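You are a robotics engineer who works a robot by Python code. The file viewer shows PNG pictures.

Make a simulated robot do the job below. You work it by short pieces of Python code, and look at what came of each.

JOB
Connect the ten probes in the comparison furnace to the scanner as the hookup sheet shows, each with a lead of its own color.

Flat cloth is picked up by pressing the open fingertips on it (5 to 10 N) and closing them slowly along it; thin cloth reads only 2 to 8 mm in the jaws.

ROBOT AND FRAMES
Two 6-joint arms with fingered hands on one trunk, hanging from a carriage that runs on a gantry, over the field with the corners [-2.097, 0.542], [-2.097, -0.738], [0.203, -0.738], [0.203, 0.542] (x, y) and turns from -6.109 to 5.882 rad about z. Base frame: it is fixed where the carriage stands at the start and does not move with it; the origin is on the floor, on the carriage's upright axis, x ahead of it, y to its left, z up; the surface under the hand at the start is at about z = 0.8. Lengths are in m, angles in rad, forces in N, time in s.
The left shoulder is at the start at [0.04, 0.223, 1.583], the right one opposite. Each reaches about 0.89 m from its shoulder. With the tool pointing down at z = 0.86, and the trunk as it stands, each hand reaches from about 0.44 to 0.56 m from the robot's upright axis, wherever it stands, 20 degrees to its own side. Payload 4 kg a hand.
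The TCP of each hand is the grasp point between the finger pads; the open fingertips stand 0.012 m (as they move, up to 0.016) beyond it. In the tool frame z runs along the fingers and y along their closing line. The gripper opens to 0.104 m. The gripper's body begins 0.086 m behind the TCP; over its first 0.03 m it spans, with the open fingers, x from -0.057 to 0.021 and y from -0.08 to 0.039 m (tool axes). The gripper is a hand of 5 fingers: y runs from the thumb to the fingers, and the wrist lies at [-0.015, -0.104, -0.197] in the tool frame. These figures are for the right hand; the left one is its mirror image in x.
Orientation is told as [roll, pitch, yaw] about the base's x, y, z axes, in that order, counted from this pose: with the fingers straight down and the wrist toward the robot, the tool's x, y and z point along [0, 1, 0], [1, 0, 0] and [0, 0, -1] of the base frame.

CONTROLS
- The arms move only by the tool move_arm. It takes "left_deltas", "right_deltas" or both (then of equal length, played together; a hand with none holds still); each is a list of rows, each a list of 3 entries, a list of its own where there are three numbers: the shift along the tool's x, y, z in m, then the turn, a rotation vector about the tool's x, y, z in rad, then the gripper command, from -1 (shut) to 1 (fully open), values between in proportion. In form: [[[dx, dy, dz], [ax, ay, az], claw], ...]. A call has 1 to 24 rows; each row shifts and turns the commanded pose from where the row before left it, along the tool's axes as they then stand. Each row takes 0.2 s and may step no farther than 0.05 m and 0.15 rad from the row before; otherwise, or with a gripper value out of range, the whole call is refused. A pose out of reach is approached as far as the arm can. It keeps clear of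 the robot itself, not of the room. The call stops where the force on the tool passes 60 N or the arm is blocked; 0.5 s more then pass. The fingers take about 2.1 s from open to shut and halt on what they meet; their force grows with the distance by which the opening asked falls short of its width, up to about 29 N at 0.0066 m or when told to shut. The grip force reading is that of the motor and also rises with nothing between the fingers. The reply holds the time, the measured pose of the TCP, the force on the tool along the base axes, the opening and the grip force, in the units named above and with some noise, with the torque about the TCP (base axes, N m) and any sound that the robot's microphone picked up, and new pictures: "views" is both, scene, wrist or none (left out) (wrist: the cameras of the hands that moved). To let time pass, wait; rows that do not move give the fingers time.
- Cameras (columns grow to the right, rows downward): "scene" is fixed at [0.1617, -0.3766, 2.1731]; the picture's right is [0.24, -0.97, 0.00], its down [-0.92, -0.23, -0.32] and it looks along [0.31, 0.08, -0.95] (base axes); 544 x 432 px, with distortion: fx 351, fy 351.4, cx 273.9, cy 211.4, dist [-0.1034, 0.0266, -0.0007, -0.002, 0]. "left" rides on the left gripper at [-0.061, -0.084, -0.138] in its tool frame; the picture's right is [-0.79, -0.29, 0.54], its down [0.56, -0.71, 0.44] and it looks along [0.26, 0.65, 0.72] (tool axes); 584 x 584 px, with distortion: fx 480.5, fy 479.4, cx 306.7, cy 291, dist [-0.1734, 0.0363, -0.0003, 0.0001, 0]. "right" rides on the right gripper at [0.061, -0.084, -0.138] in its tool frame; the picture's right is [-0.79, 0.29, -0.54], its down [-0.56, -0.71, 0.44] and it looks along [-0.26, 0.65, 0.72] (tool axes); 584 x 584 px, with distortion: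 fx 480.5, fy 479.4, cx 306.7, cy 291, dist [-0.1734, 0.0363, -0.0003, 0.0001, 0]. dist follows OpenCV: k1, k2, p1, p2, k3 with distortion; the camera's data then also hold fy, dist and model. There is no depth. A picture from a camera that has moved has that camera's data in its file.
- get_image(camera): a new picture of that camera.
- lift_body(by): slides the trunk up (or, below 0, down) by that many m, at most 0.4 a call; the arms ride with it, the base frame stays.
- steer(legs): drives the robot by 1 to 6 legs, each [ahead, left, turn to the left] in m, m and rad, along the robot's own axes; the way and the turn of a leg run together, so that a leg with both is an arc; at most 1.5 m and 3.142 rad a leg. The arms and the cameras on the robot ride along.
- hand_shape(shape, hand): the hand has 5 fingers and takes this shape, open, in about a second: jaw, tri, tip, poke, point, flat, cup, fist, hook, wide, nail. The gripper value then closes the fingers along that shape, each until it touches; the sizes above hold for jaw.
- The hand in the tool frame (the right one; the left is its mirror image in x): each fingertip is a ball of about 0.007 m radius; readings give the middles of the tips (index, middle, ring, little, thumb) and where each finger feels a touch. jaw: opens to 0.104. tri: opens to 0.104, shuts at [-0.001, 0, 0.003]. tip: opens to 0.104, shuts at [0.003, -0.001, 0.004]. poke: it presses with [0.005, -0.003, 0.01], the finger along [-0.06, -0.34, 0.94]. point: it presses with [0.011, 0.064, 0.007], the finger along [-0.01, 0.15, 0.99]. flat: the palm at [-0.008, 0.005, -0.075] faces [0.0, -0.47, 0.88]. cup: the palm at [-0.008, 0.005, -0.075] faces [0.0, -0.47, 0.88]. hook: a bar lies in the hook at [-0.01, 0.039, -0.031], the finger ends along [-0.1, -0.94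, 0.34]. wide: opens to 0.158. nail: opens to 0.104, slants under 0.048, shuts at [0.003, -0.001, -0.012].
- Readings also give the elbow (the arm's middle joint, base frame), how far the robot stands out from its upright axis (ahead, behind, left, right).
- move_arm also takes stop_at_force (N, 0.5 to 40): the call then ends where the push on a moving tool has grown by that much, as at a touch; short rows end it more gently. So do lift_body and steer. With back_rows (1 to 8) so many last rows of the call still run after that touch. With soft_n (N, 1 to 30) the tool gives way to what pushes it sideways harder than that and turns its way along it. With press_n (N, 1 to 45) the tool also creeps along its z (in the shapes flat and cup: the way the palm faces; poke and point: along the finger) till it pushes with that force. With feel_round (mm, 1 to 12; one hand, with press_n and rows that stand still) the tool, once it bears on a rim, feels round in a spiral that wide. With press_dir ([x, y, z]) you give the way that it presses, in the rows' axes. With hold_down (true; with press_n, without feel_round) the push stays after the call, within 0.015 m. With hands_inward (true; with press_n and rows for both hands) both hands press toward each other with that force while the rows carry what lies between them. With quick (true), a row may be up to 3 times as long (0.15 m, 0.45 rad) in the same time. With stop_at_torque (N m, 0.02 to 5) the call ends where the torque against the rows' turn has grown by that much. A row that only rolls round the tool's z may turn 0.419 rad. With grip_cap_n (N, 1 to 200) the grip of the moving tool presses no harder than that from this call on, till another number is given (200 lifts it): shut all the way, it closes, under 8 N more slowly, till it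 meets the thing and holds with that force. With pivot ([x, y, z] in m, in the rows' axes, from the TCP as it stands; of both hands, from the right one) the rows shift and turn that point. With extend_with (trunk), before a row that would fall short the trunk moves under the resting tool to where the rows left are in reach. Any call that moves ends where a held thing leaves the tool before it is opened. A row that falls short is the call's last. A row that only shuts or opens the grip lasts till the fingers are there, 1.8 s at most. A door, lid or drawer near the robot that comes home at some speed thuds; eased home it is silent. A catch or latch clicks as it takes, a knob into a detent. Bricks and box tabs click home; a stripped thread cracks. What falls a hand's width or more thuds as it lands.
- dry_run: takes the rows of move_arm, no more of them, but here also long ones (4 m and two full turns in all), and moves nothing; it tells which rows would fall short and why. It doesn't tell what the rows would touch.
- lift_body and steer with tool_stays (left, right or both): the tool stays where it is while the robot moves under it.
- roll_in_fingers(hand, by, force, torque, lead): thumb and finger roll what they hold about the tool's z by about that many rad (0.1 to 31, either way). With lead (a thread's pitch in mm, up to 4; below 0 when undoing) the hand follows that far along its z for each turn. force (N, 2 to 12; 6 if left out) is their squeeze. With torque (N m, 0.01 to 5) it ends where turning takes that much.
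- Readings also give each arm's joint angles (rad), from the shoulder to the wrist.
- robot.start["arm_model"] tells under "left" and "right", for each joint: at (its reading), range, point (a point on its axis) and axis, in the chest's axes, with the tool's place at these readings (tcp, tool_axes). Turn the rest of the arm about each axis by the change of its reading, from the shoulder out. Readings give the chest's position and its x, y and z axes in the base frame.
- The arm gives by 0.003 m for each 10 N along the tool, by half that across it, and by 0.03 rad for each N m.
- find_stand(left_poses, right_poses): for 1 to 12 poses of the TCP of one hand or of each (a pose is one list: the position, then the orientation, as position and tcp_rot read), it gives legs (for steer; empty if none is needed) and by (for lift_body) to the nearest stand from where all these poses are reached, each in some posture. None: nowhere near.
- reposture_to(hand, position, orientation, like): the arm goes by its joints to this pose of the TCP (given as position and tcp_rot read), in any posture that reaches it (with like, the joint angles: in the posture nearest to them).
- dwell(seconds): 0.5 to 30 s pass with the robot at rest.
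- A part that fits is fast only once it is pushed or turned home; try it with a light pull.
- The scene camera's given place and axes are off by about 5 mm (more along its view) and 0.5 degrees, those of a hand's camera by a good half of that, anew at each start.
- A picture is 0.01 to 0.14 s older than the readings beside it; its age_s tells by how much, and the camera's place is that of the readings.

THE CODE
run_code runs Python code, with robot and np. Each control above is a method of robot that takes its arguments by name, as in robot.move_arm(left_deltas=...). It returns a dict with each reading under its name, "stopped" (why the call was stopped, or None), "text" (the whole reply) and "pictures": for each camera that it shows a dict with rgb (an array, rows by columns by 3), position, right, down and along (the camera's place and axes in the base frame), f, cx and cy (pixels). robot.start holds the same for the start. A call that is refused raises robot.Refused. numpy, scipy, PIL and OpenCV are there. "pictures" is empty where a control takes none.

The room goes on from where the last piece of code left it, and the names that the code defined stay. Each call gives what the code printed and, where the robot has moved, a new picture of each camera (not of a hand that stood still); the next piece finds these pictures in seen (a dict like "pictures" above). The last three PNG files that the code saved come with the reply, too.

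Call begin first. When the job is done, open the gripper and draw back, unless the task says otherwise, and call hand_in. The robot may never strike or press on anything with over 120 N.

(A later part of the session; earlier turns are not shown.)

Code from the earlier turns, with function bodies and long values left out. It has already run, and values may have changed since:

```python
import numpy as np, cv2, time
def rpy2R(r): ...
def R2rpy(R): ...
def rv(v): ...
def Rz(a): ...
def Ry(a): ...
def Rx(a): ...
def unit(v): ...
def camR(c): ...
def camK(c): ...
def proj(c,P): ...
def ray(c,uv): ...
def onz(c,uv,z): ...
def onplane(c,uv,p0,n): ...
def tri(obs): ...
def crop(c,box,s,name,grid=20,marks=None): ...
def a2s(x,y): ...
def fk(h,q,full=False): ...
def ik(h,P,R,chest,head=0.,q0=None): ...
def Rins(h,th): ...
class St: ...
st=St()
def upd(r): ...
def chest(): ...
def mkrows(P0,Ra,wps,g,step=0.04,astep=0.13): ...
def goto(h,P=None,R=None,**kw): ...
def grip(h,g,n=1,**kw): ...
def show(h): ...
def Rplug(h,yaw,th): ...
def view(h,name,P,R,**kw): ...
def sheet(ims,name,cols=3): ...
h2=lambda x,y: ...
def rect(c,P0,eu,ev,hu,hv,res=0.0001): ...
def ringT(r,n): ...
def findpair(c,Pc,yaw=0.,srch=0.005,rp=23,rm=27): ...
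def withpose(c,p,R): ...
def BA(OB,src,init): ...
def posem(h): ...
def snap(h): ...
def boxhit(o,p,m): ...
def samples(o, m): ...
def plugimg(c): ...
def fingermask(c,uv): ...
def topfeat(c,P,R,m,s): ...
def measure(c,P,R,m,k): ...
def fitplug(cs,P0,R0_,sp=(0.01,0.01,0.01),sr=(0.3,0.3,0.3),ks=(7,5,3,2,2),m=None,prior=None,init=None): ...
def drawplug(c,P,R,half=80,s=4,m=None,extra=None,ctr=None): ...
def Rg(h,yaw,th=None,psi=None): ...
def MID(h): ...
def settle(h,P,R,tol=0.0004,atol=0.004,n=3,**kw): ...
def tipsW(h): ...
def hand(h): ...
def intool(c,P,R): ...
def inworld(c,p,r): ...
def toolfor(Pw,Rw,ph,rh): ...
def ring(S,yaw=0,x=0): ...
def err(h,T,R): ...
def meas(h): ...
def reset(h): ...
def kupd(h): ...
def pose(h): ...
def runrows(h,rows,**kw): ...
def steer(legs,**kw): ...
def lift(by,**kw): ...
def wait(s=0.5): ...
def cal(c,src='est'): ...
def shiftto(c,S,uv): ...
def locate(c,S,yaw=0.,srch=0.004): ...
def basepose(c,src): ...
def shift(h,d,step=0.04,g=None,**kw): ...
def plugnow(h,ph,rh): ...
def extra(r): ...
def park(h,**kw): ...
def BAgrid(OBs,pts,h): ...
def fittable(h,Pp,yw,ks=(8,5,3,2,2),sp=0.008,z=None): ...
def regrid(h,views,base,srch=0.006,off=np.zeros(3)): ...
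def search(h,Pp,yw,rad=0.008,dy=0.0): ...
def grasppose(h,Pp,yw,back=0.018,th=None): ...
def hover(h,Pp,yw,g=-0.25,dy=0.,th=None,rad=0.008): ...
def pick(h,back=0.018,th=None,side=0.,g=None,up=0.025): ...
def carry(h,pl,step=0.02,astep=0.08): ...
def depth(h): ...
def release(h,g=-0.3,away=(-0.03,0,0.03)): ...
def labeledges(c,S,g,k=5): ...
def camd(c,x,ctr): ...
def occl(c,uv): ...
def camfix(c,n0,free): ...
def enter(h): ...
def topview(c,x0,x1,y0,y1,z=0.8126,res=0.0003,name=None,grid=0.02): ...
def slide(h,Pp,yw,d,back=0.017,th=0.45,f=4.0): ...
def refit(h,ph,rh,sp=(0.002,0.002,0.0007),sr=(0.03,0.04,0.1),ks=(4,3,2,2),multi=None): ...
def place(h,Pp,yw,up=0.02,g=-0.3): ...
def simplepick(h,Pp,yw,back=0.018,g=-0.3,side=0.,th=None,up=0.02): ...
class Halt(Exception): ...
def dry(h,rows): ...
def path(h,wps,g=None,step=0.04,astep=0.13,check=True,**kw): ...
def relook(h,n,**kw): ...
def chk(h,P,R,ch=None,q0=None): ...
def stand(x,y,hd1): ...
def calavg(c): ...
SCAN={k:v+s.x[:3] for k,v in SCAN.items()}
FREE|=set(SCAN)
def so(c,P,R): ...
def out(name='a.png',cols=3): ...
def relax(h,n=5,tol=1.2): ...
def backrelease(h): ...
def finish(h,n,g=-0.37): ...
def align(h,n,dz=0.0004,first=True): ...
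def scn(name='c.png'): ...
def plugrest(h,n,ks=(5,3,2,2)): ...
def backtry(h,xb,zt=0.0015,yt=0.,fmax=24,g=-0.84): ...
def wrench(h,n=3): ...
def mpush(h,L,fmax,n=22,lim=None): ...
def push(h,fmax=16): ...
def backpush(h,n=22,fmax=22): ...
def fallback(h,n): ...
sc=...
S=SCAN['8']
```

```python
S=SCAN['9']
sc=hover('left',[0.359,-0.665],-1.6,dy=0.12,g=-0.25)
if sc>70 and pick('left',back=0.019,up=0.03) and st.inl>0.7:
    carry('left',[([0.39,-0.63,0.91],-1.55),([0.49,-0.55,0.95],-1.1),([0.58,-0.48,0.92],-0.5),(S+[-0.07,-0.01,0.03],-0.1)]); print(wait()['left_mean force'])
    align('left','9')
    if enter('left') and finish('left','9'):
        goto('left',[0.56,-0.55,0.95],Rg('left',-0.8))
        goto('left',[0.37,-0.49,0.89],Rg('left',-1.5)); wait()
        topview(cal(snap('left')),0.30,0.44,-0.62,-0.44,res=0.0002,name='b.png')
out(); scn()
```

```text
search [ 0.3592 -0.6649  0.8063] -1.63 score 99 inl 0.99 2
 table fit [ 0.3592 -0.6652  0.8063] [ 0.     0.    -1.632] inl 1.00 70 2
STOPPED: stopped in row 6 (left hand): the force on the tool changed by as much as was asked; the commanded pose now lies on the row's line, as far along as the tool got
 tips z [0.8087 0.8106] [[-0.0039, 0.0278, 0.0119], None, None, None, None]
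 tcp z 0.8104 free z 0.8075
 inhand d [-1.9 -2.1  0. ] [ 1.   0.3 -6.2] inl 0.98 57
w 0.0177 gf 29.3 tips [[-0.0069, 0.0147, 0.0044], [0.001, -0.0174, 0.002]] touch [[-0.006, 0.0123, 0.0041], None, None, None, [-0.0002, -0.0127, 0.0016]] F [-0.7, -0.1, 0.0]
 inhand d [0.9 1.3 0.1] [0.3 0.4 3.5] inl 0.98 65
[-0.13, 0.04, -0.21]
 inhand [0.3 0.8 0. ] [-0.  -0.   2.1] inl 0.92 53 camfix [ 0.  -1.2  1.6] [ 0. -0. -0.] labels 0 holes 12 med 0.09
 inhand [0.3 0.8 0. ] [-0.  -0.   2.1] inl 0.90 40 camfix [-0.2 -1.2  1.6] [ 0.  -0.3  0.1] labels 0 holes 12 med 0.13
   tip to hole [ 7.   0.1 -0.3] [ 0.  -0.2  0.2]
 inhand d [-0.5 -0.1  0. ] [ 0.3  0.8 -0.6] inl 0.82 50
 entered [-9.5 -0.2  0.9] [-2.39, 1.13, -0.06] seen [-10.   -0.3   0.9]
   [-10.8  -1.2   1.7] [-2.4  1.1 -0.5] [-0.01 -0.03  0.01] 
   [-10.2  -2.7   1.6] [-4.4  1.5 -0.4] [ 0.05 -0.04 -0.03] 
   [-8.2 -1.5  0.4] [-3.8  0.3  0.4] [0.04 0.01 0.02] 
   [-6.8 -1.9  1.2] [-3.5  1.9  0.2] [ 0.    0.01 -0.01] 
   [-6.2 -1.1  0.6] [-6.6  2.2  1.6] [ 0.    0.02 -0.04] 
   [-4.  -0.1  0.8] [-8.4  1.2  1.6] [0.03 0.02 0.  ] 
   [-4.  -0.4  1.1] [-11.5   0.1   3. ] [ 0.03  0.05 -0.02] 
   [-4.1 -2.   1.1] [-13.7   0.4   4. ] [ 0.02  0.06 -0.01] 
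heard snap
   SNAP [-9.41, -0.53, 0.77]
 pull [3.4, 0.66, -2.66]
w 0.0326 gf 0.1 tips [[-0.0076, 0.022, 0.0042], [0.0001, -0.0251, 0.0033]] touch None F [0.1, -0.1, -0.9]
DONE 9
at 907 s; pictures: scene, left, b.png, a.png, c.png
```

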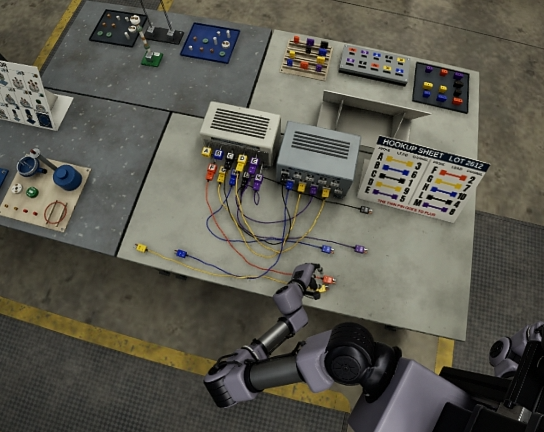

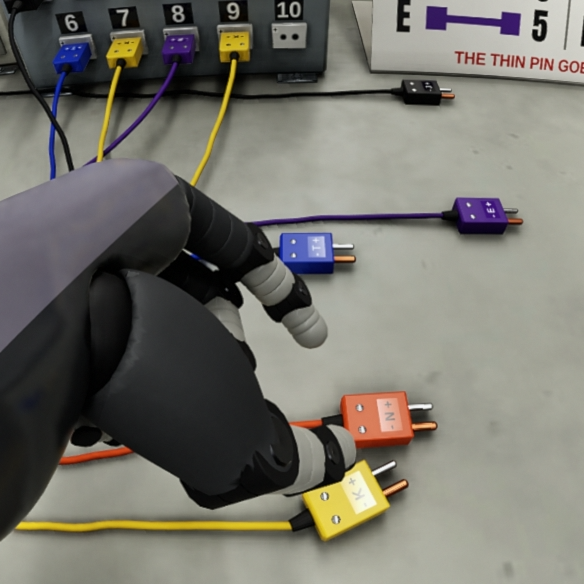

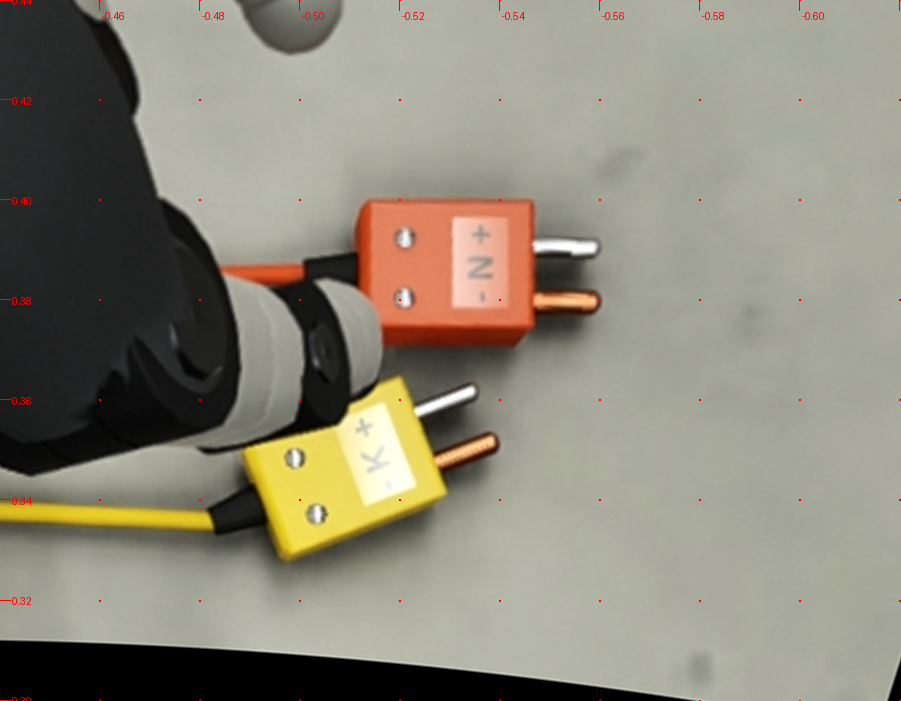

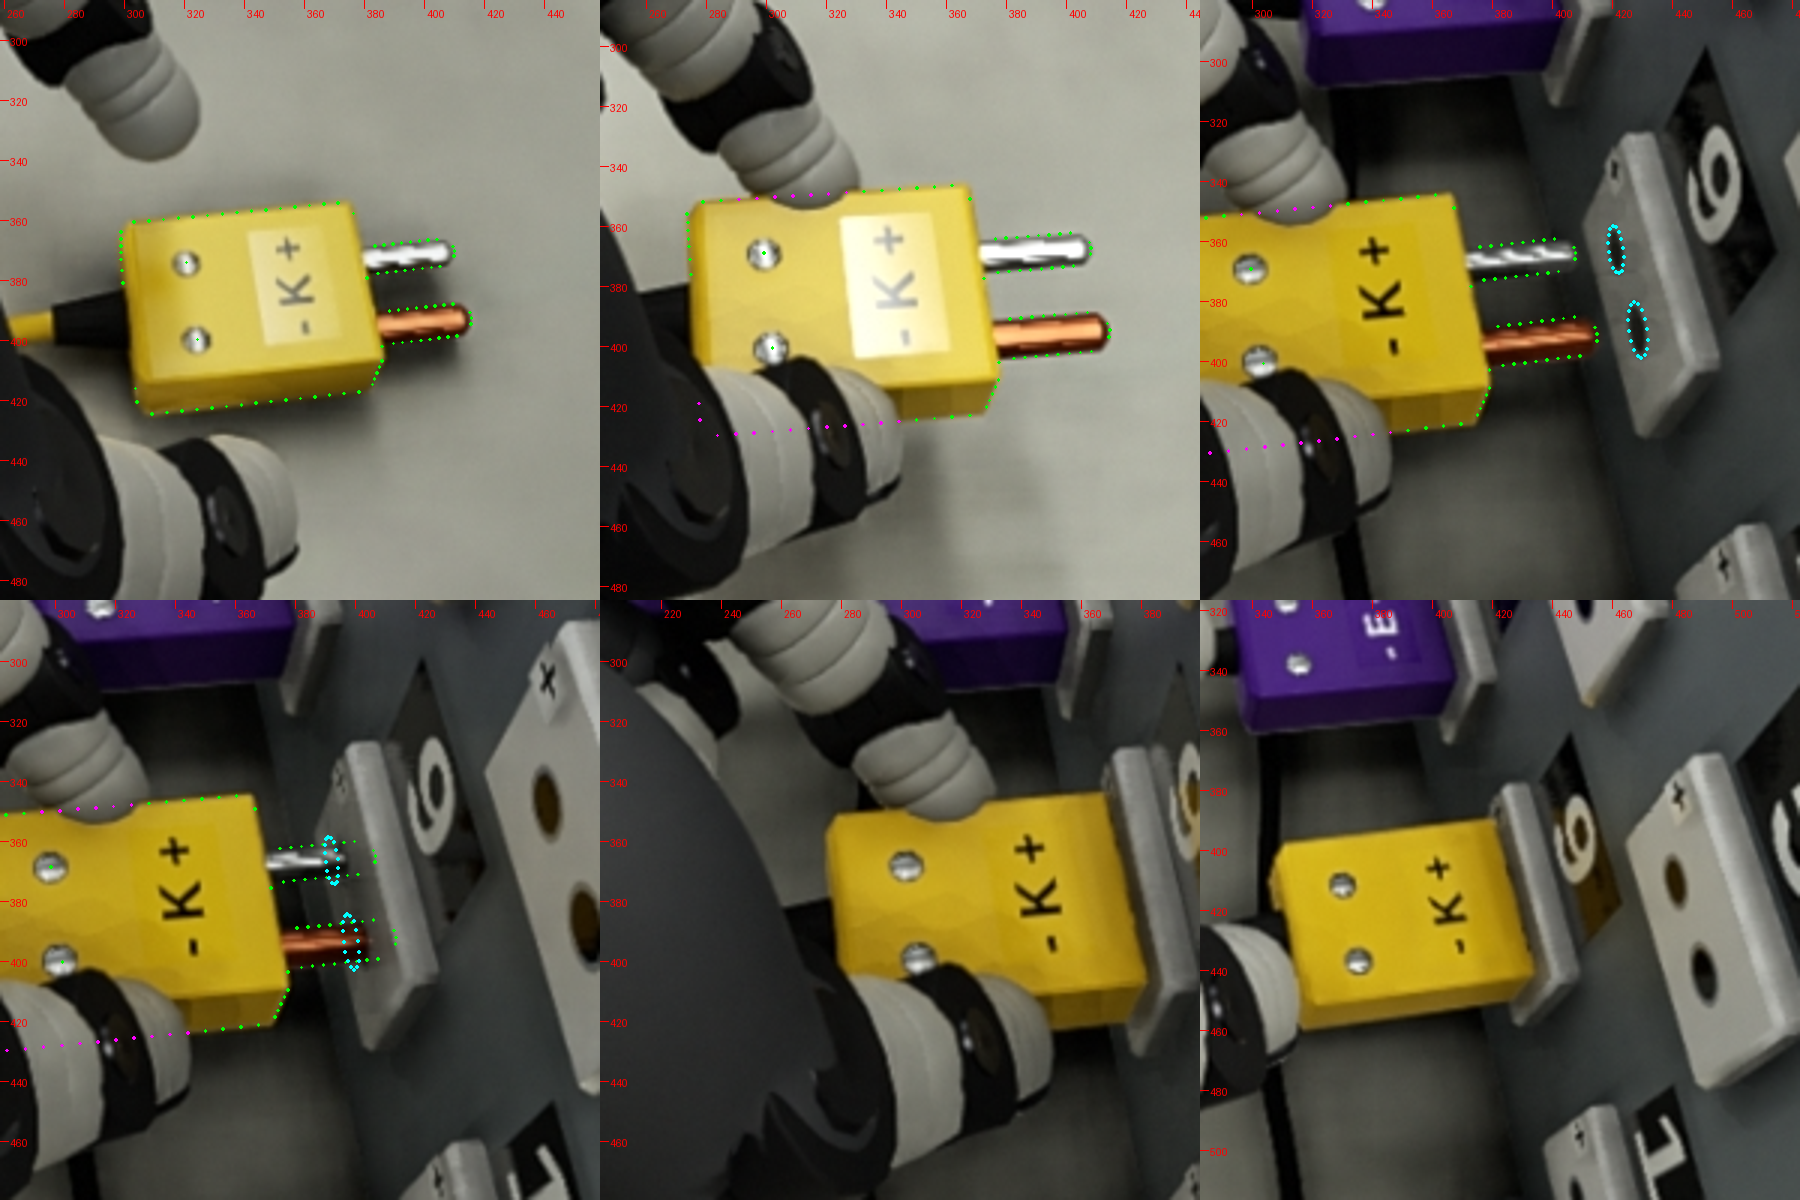

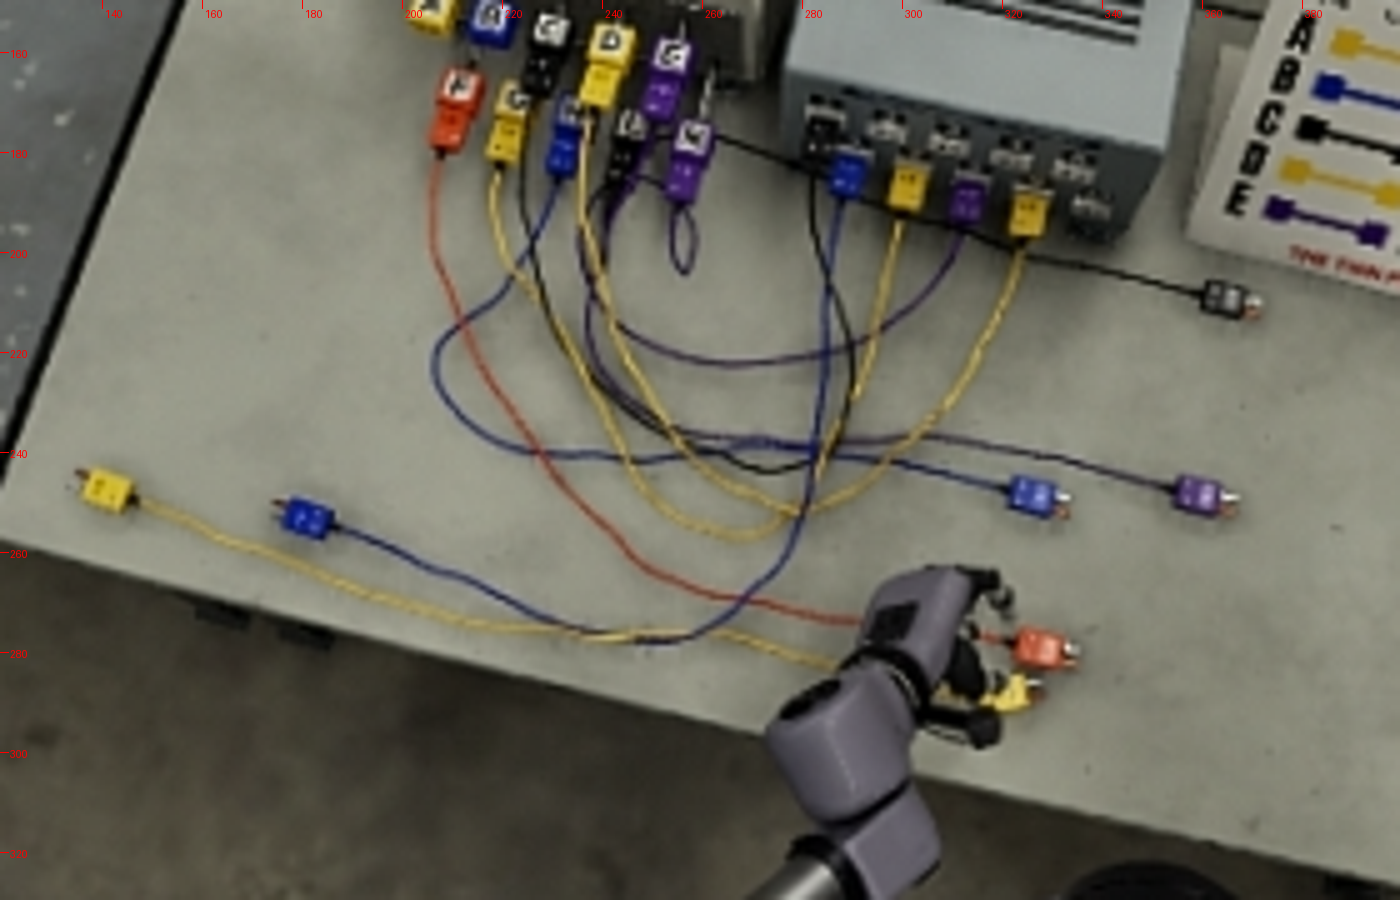

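```python
sc=hover('left',[0.353,-0.5245],-1.21,dy=0.1,g=-0.32)
if sc>60 and pick('left',back=0.021,up=0.015):
    place('left',[0.328,-0.49],-1.5,up=0.015,g=-0.33)
    sc=hover('left',[0.387,-0.546],-1.58,dy=0.1,g=-0.28)
out(); scn()
```

```text
search [ 0.3536 -0.5256  0.8064] -1.199 score 85 inl 0.93 2
 table fit [ 0.353  -0.5248  0.8064] [ 0.     0.    -1.194] inl 0.98 64 2
STOPPED: stopped in row 7 (left hand): the force on the tool changed by as much as was asked; the commanded pose now lies on the row's line, as far along as the tool got
 tips z [0.8087 0.8098] [[-0.0029, 0.0248, 0.0119], None, None, None, None]
 tcp z 0.81 free z 0.8071
 inhand d [-2.  -1.9  0. ] [ 0.8  0.4 -6.9] inl 0.96 57
w 0.0186 gf 12.7 tips [[-0.0066, 0.0149, 0.0044], [-0.0007, -0.0192, 0.0042]] touch [[-0.006, 0.0111, 0.0036], None, None, None, [-0.0022, -0.0143, 0.0036]] F [-0.7, 0.2, -0.7]
 inhand d [1.8 2.6 0.1] [-0.2 -0.2  7.3] inl 0.88 56
STOPPED: stopped in row 8 (left hand): the force on the tool changed by as much as was asked; the commanded pose now lies on the row's line, as far along as the tool got
 placed at [ 0.3271 -0.4895  0.8066]
 search [ 0.3879 -0.5475  0.8064] -1.576 score 85 inl 0.88 2
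at 926 s; pictures: scene, left, a.png, c.png
```

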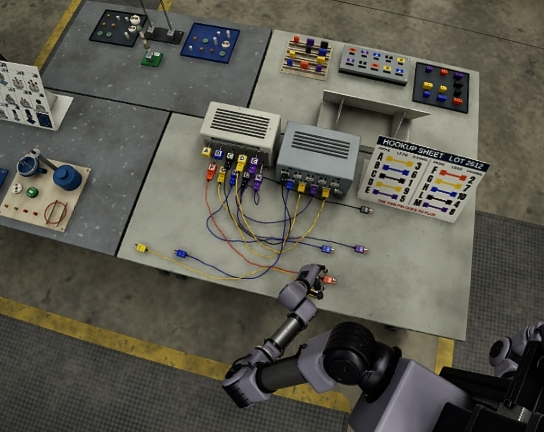

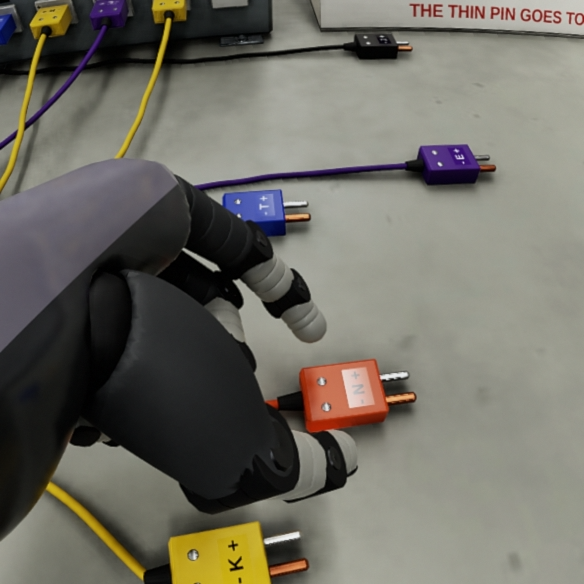

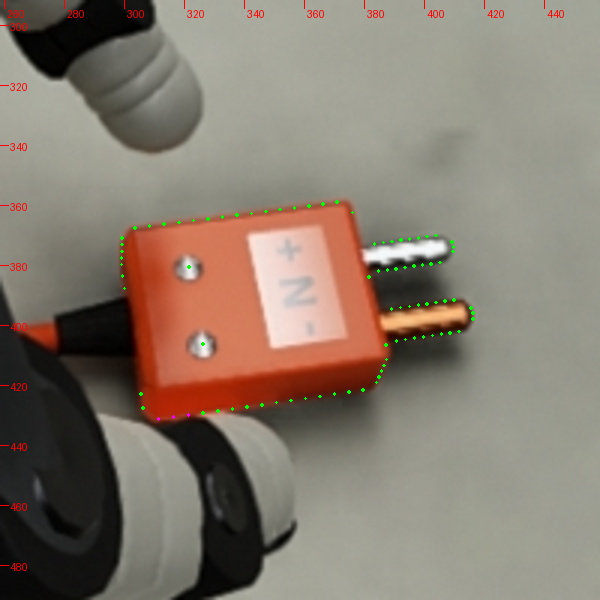

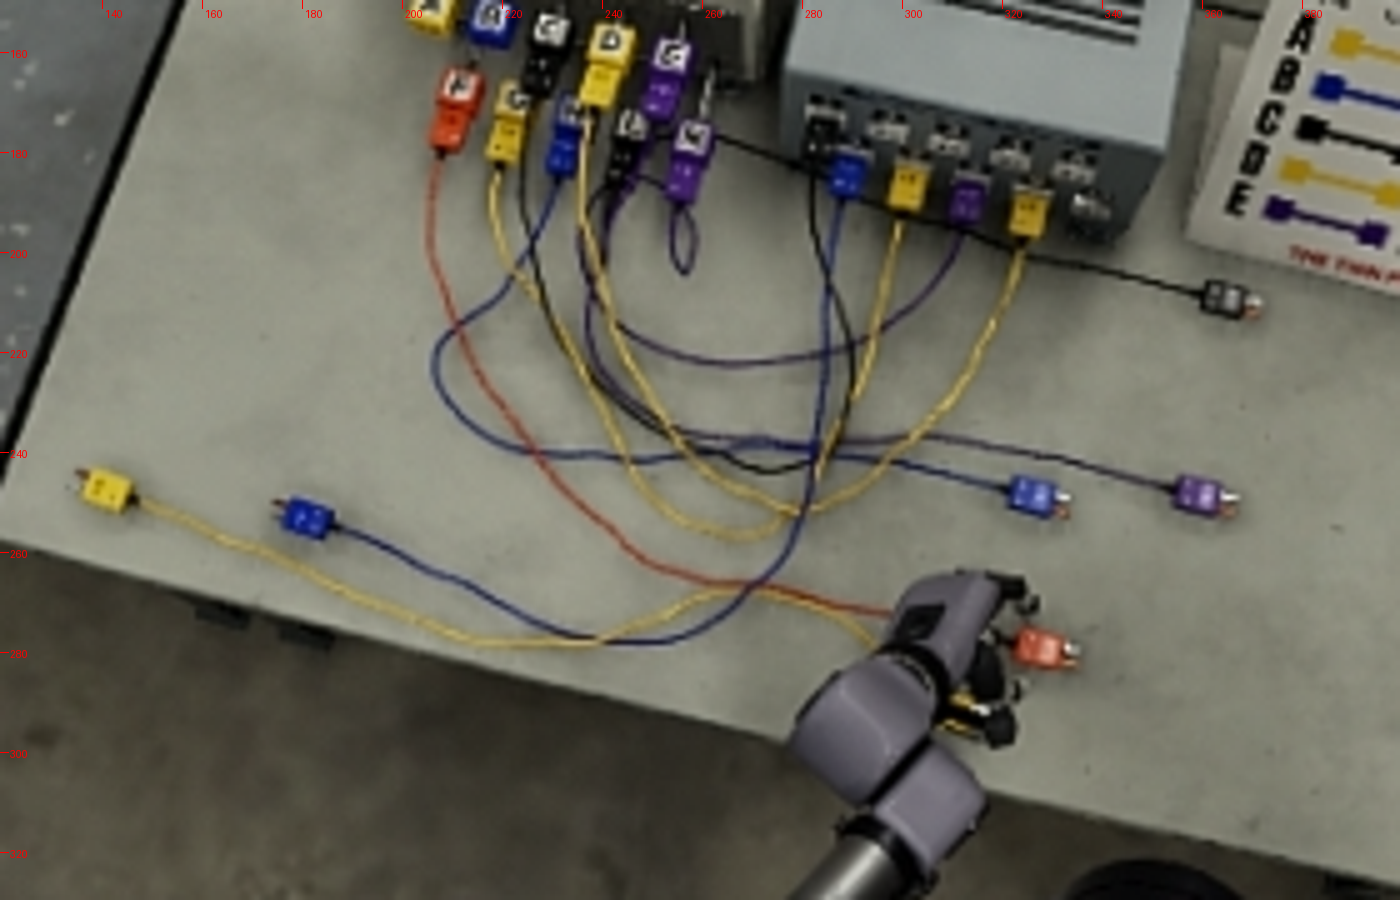

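```python
S=SCAN['2']
if pick('left',back=0.019,up=0.03) and st.inl>0.7:
    carry('left',[([0.42,-0.53,0.89],-1.4),([0.52,-0.45,0.94],-0.8)]); print(wait()['left_mean force'])
    carry('left',[([0.61,-0.37,0.95],-0.3),(S+[-0.07,-0.005,0.025],0)]); print(wait()['left_mean force'])
    align('left','2')
    if enter('left') and finish('left','2'):
        goto('left',[0.56,-0.52,0.97],Rg('left',-0.8))
out(); scn()
```

```text
table fit [ 0.3874 -0.547   0.8063] [ 0.     0.    -1.573] inl 0.98 62 2
STOPPED: stopped in row 7 (left hand): the force on the tool changed by as much as was asked; the commanded pose now lies on the row's line, as far along as the tool got
 tips z [0.8098 0.8116] [[-0.0043, 0.0267, 0.0124], None, None, None, None]
 tcp z 0.8107 free z 0.8077
 inhand d [-1.3 -2.   0.1] [ 0.6  0.8 -3.1] inl 0.92 62
w 0.0203 gf 12.5 tips [[-0.0074, 0.0144, 0.0038], [0.0001, -0.0184, 0.0023]] touch [[-0.006, 0.0113, 0.0042], None, None, None, [-0.0013, -0.0143, 0.0034]] F [-0.1, 0.7, 0.4]
 inhand d [1.  1.4 0.2] [ 0.3 -0.4  2.9] inl 0.98 66
[0.13, 0.12, -0.64]
[-0.32, 0.46, -0.42]
 inhand [0.3 0.7 0. ] [-0.  -0.3  0.3] inl 0.75 56 camfix [ 0.2 -0.1  1.4] [-0.  -0.  -0.1] labels 0 holes 4 med 0.10
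 inhand [-0.3 -0.2  0. ] [-0.  -0.1 -2. ] inl 0.83 52 camfix [0.2 0.  1.5] [ 0.  -0.  -0.1] labels 0 holes 4 med 0.13
   tip to hole [ 7.2  1.3 -0.5] [-0.   0.2 -2.4]
 inhand [-0.3 -0.3  0. ] [-0.  -0.1 -2. ] inl 0.87 52 camfix [ 0.4 -0.3  1.6] [ 0.1 -0.  -0.3] labels 0 holes 4 med 0.08
   tip to hole [ 6.7  0.5 -0.5] [ 0.1 -0.1 -0.1]
 inhand [-0.3 -0.3  0. ] [-0.  -0.1 -2. ] inl 0.89 53 camfix [ 0.2 -0.7  2.1] [ 0.1 -0.  -0.2] labels 0 holes 4 med 0.08
   tip to hole [ 6.8  0.6 -1. ] [ 0.1 -0.1 -0.2]
 inhand [0.1 0.  0. ] [-0.  -0.1 -0.2] inl 0.79 56 camfix [-0.4  0.   1.4] [ 0.1  0.  -0.2] labels 0 holes 4 med 0.12
   tip to hole [ 6.8 -1.3  0.4] [ 0.1 -0.2  1.5]
 inhand [0.1 0.1 0. ] [ 0.  -0.1 -0.2] inl 0.73 59 camfix [-0.4 -0.   1.1] [-0.1  0.   0. ] labels 0 holes 4 med 0.07
   tip to hole [6.9 0.  0.2] [-0.1 -0.   0.1]
STOPPED: stopped in row 12 (left hand): the force on the tool changed by as much as was asked; the commanded pose now lies on the row's line, as far along as the tool got
 inhand d [-1.1 -0.   0.2] [ 0.4 -3.  -3.4] inl 0.77 56
 entered [-11.2   1.3  -0.3] [-1.56, 2.5, 0.1] seen [-12.3   1.3  -0.2]
   [-11.7   0.6  -0.8] [-1.7  2.2 -0.1] [ 0.01 -0.03 -0.  ] 
   [-9.9  0.3 -1. ] [-3.1  0.8  0.1] [0.03 0.01 0.  ] 
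   [-8.8  0.5 -1.2] [-4.   0.5  0.4] [ 0.02 -0.   -0.01] 
   [-8.  -0.1 -0.6] [-5.5  0.3  0.8] [0.07 0.   0.03] 
   [-6.9  0.7 -0.8] [-7.2 -0.4  1.4] [0.08 0.06 0.03] 
   [-5.2  0.1  0.5] [-10.2   0.2   2.8] [0.06 0.06 0.03] 
   [-4.8  0.8  0.4] [-12.   -0.    2.9] [0.07 0.04 0.06] 
   [-3.7  0.9  0.6] [-11.9   1.9   1.9] [ 0.05  0.01 -0.01] 
   [-3.6  1.1  0.1] [-13.6   0.9   2.7] [0.06 0.03 0.03] 
heard snap
   SNAP [-9.48, 1.84, 1.11]
 pull [4.83, 1.03, -3.89]
w 0.0347 gf 0.1 tips [[-0.0079, 0.0244, 0.0038], [-0.0008, -0.0248, 0.0028]] touch None F [0.5, 0.6, 0.0]
DONE 2
at 979 s; pictures: scene, left, a.png, c.png
```

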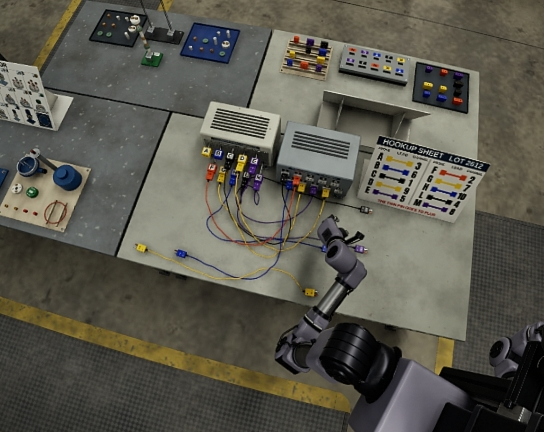

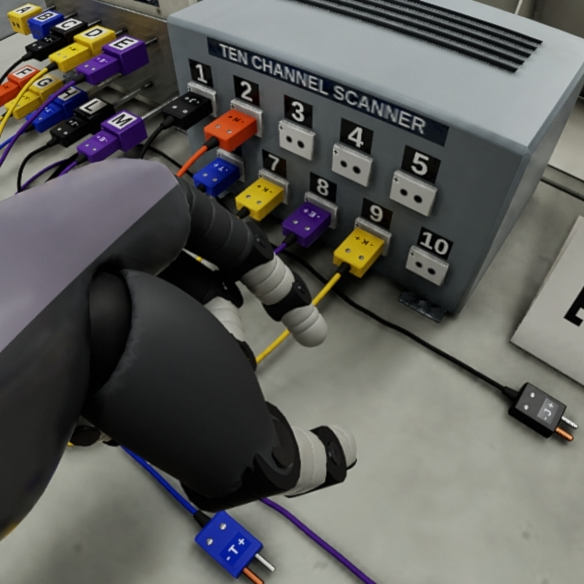

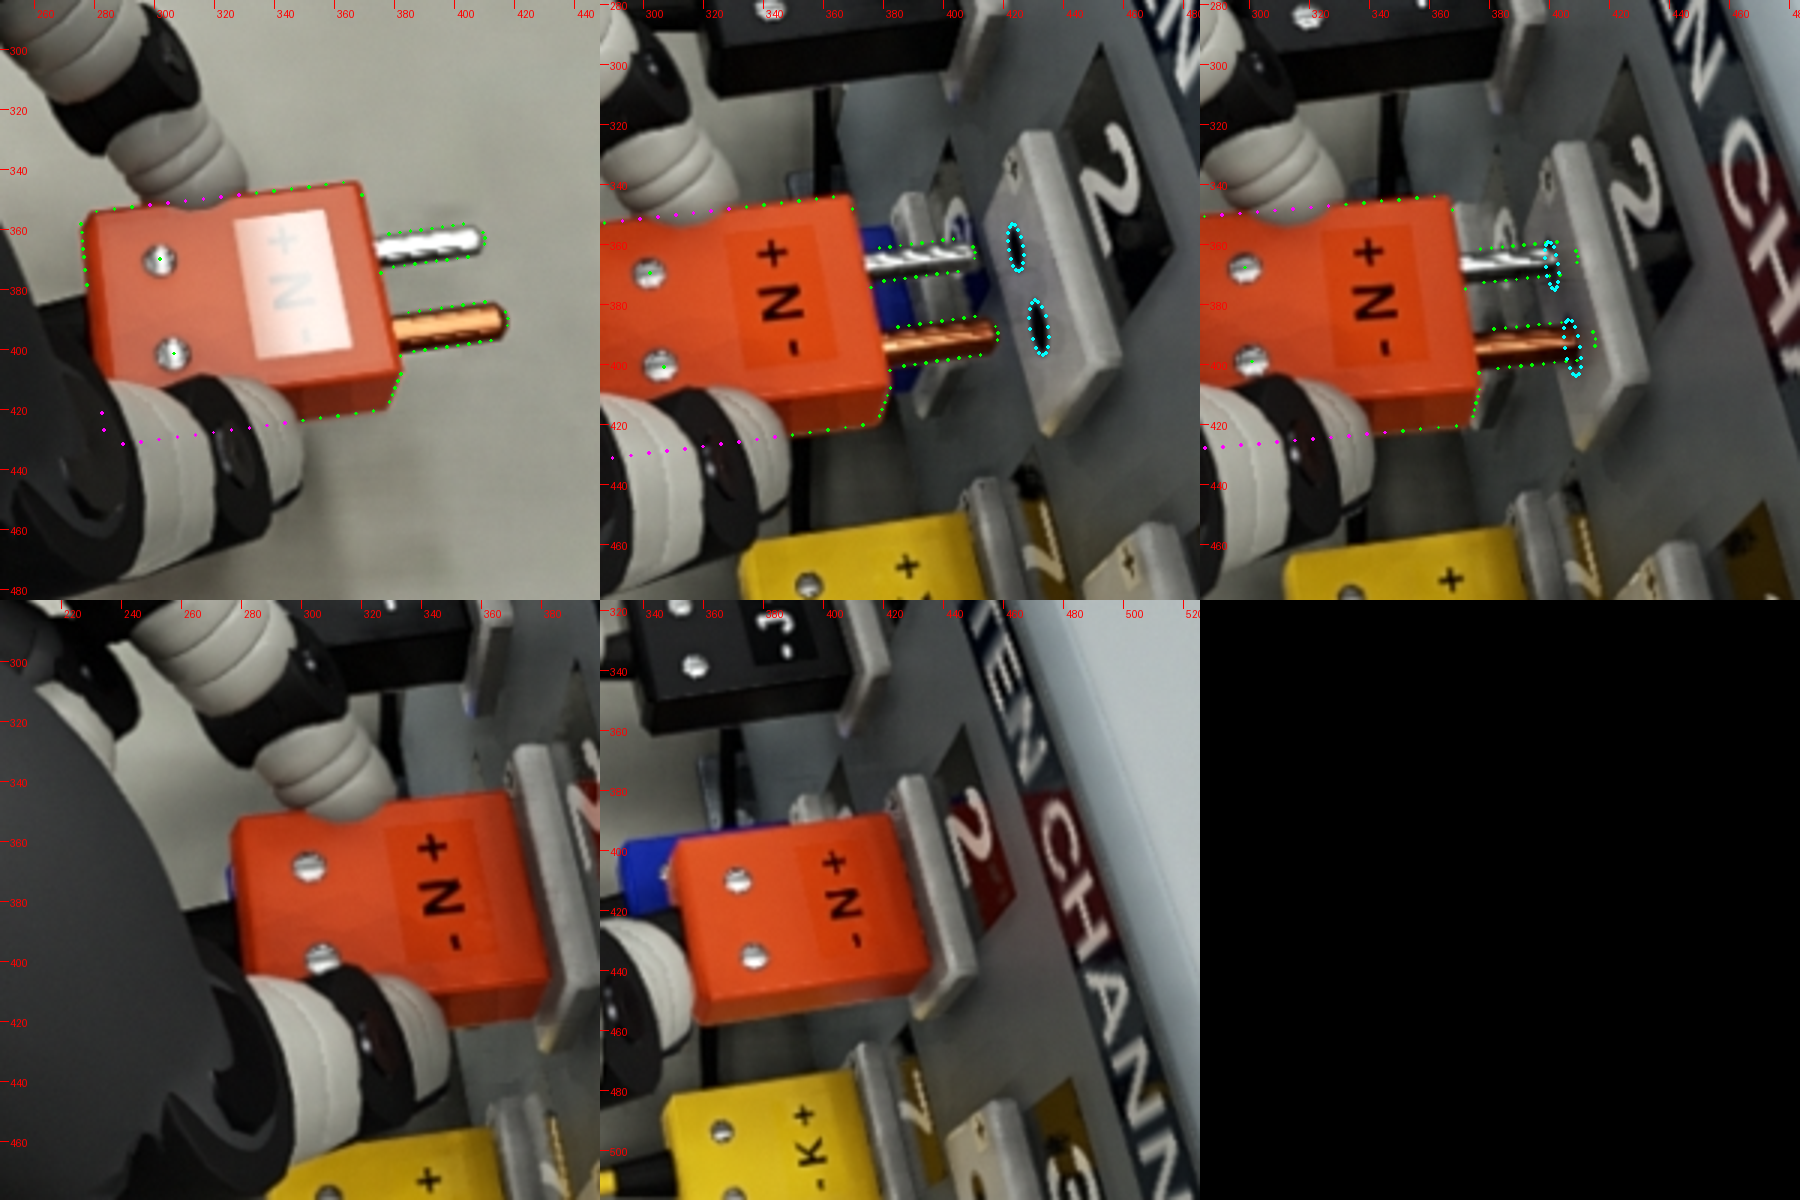

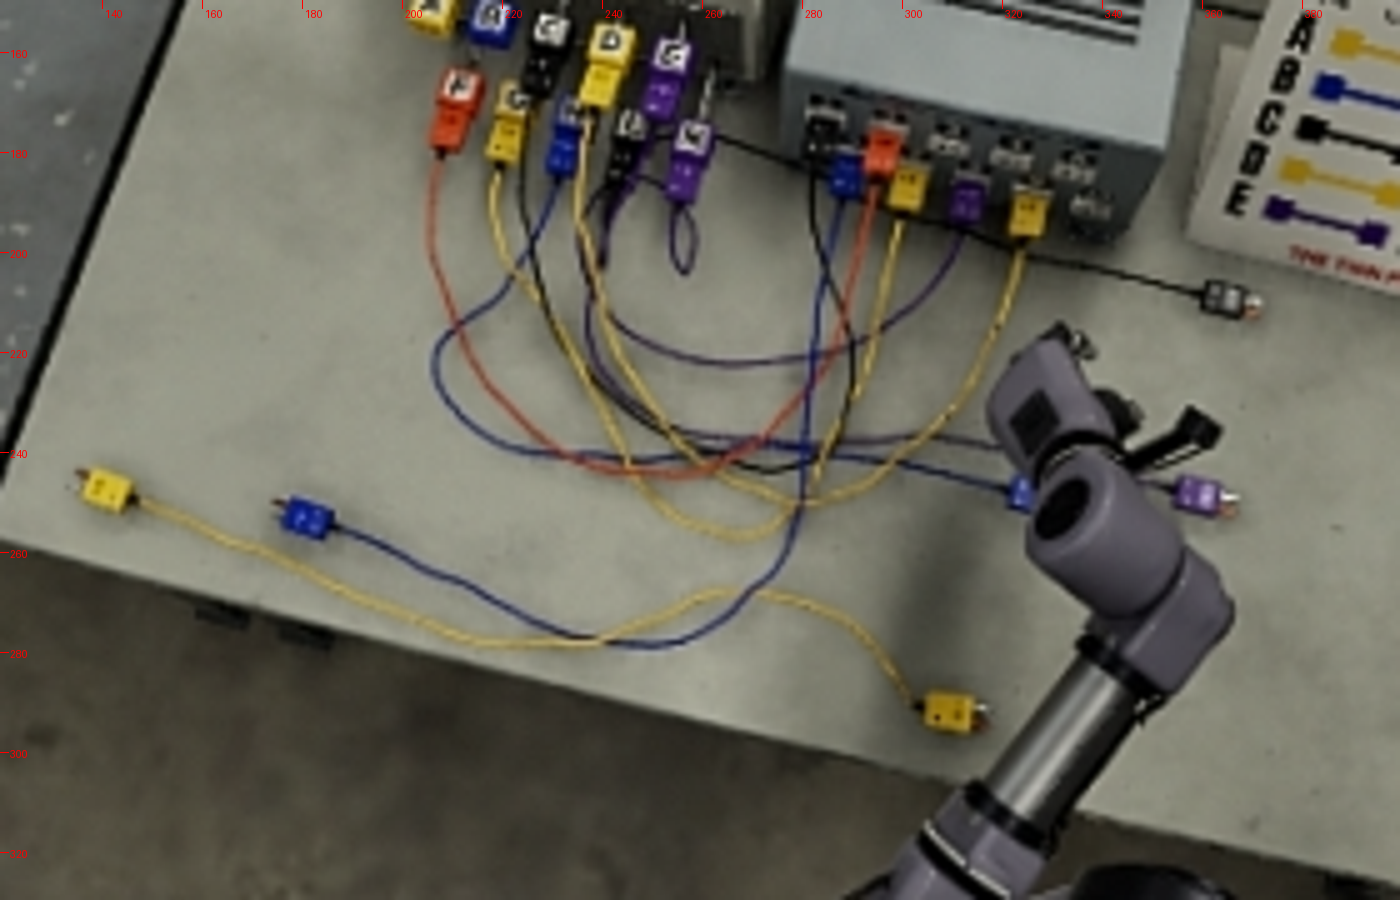

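```python
S=SCAN['10']
sc=hover('left',[0.503,-0.519],-1.6,dy=0.12,g=-0.28)
if sc>70 and pick('left',back=0.019,up=0.03) and st.inl>0.7:
    carry('left',[([0.54,-0.52,0.87],-1.3),([0.62,-0.515,0.88],-0.5),(S+[-0.06,-0.005,0.025],-0.1)]); print(wait()['left_mean force'])
    align('left','10')
    if enter('left') and finish('left','10'):
        goto('left',[0.62,-0.60,0.93],Rg('left',-0.9))
        goto('left',[0.63,-0.61,0.89],Rg('left',-1.5)); wait()
        topview(cal(snap('left')),0.62,0.80,-0.72,-0.48,z=0.806,res=0.0002,name='b.png')
out(); scn()
```

```text
search [ 0.5046 -0.518   0.8064] -1.605 score 97 inl 0.95 2
 table fit [ 0.5049 -0.5171  0.8064] [ 0.     0.    -1.607] inl 0.95 66 2
STOPPED: stopped in row 5 (left hand): the force on the tool changed by as much as was asked; the commanded pose now lies on the row's line, as far along as the tool got
 tips z [0.8096 0.8111] [[-0.003, 0.0257, 0.0123], None, None, None, None]
 tcp z 0.8109 free z 0.807
 inhand d [-0.3 -1.5  0. ] [ 0.3  0.3 -3.7] inl 0.98 57
w 0.0202 gf 13.1 tips [[-0.0068, 0.0151, 0.0034], [0.0009, -0.0179, 0.0033]] touch [[-0.006, 0.0108, 0.0043], None, None, None, [-0.0004, -0.0134, 0.003]] F [-0.4, -0.1, 0.8]
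 inhand d [0.2 0.4 0.1] [ 0.1 -0.1  1.2] inl 0.97 67
[-0.36, 0.19, -0.24]
 inhand [ 0.2 -0.4  0. ] [ 0.  -0.   0.4] inl 0.94 53 camfix [0.1 0.1 0.4] [0.1 0.1 0.1] labels 0 holes 8 med 0.16
 inhand [ 0.3 -0.4  0. ] [ 0.  -0.   0.6] inl 0.86 43 camfix [-0.1  0.3  1.3] [0.2 0.  0. ] labels 0 holes 8 med 0.10
   tip to hole [ 7.4 -0.2 -1.1] [-0.   0.   0.2]
 inhand [0.7 0.4 0. ] [ 0.  -0.2  1.9] inl 0.87 46 camfix [ 0.2 -0.2  0.7] [0.2 0.1 0.1] labels 0 holes 8 med 0.10
   tip to hole [ 6.6 -0.5  0.1] [-0.  -0.1  1.5]
 inhand [0.7 0.4 0. ] [ 0.  -0.2  2. ] inl 0.91 45 camfix [-0.3  0.2  0.3] [ 0.1 -0.   0.1] labels 0 holes 8 med 0.08
   tip to hole [ 7.2 -0.6  0.4] [-0.  -0.   0.1]
 inhand [0.7 0.4 0. ] [ 0.  -0.2  2.1] inl 0.84 43 camfix [-0.1 -0.5  1. ] [ 0.1 -0.1  0.1] labels 0 holes 8 med 0.12
   tip to hole [ 7.   0.6 -0.7] [-0.  -0.   0.2]
 inhand [0.7 0.4 0. ] [ 0.  -0.1  2. ] inl 0.88 43 camfix [-0.1 -1.   0.6] [ 0.  -0.   0.1] labels 0 holes 8 med 0.16
   tip to hole [7.  0.7 0.3] [-0.  -0.   0.2]
 inhand d [-2.1 -0.3  0.1] [ 0.4  0.6 -2.5] inl 0.82 49
 entered [-9.4 -0.5  0. ] [-2.9, 2.5, -0.14] seen [-11.5  -0.8   0.1]
   [-11.   -0.2  -0.2] [-3.6  2.   0.2] [ 0.02 -0.02  0.01] 
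   [-8.5 -1.3  0.4] [-5.   2.5  0.4] [-0.02 -0.01 -0.03] 
   [-7.4 -1.3  0. ] [-3.   0.3 -0.2] [ 0.01 -0.04 -0.01] 
   [-6.2 -1.  -1.5] [-4.6  0.2  0.9] [-0.    0.04  0.01] 
   [-5.1 -0.5 -1.1] [-7.2 -0.1  1.7] [-0.02  0.    0.02] 
   [-4.7 -0.8 -1. ] [-10.3   0.4   2.5] [-0.03  0.05  0.01] 
   [-3.8 -1.4 -0.8] [-12.5   0.4   3.5] [-0.01  0.06  0.  ] 
   [-4.  -1.1 -1.3] [-16.3   0.6   5.2] [-0.04  0.12  0.06] 
   [-1.9 -1.7 -0.3] [-12.    1.5   1.7] [-0.02  0.   -0.02] 
   [-1.7 -1.2 -0.5] [-13.2   1.2   1.9] [-0.03 -0.   -0.01] 
heard snap
   [ 1.6 -2.3  0.5] [-9.4  1.   1.4] [-0.01  0.02  0.  ] SNAP
 pull [3.53, 1.1, -2.25]
w 0.0356 gf 0.1 tips [[-0.0086, 0.0234, 0.0043], [0.0001, -0.0253, 0.0029]] touch None F [0.4, -0.1, -0.4]
DONE 10
at 1035 s; pictures: scene, left, b.png, a.png, c.png
```

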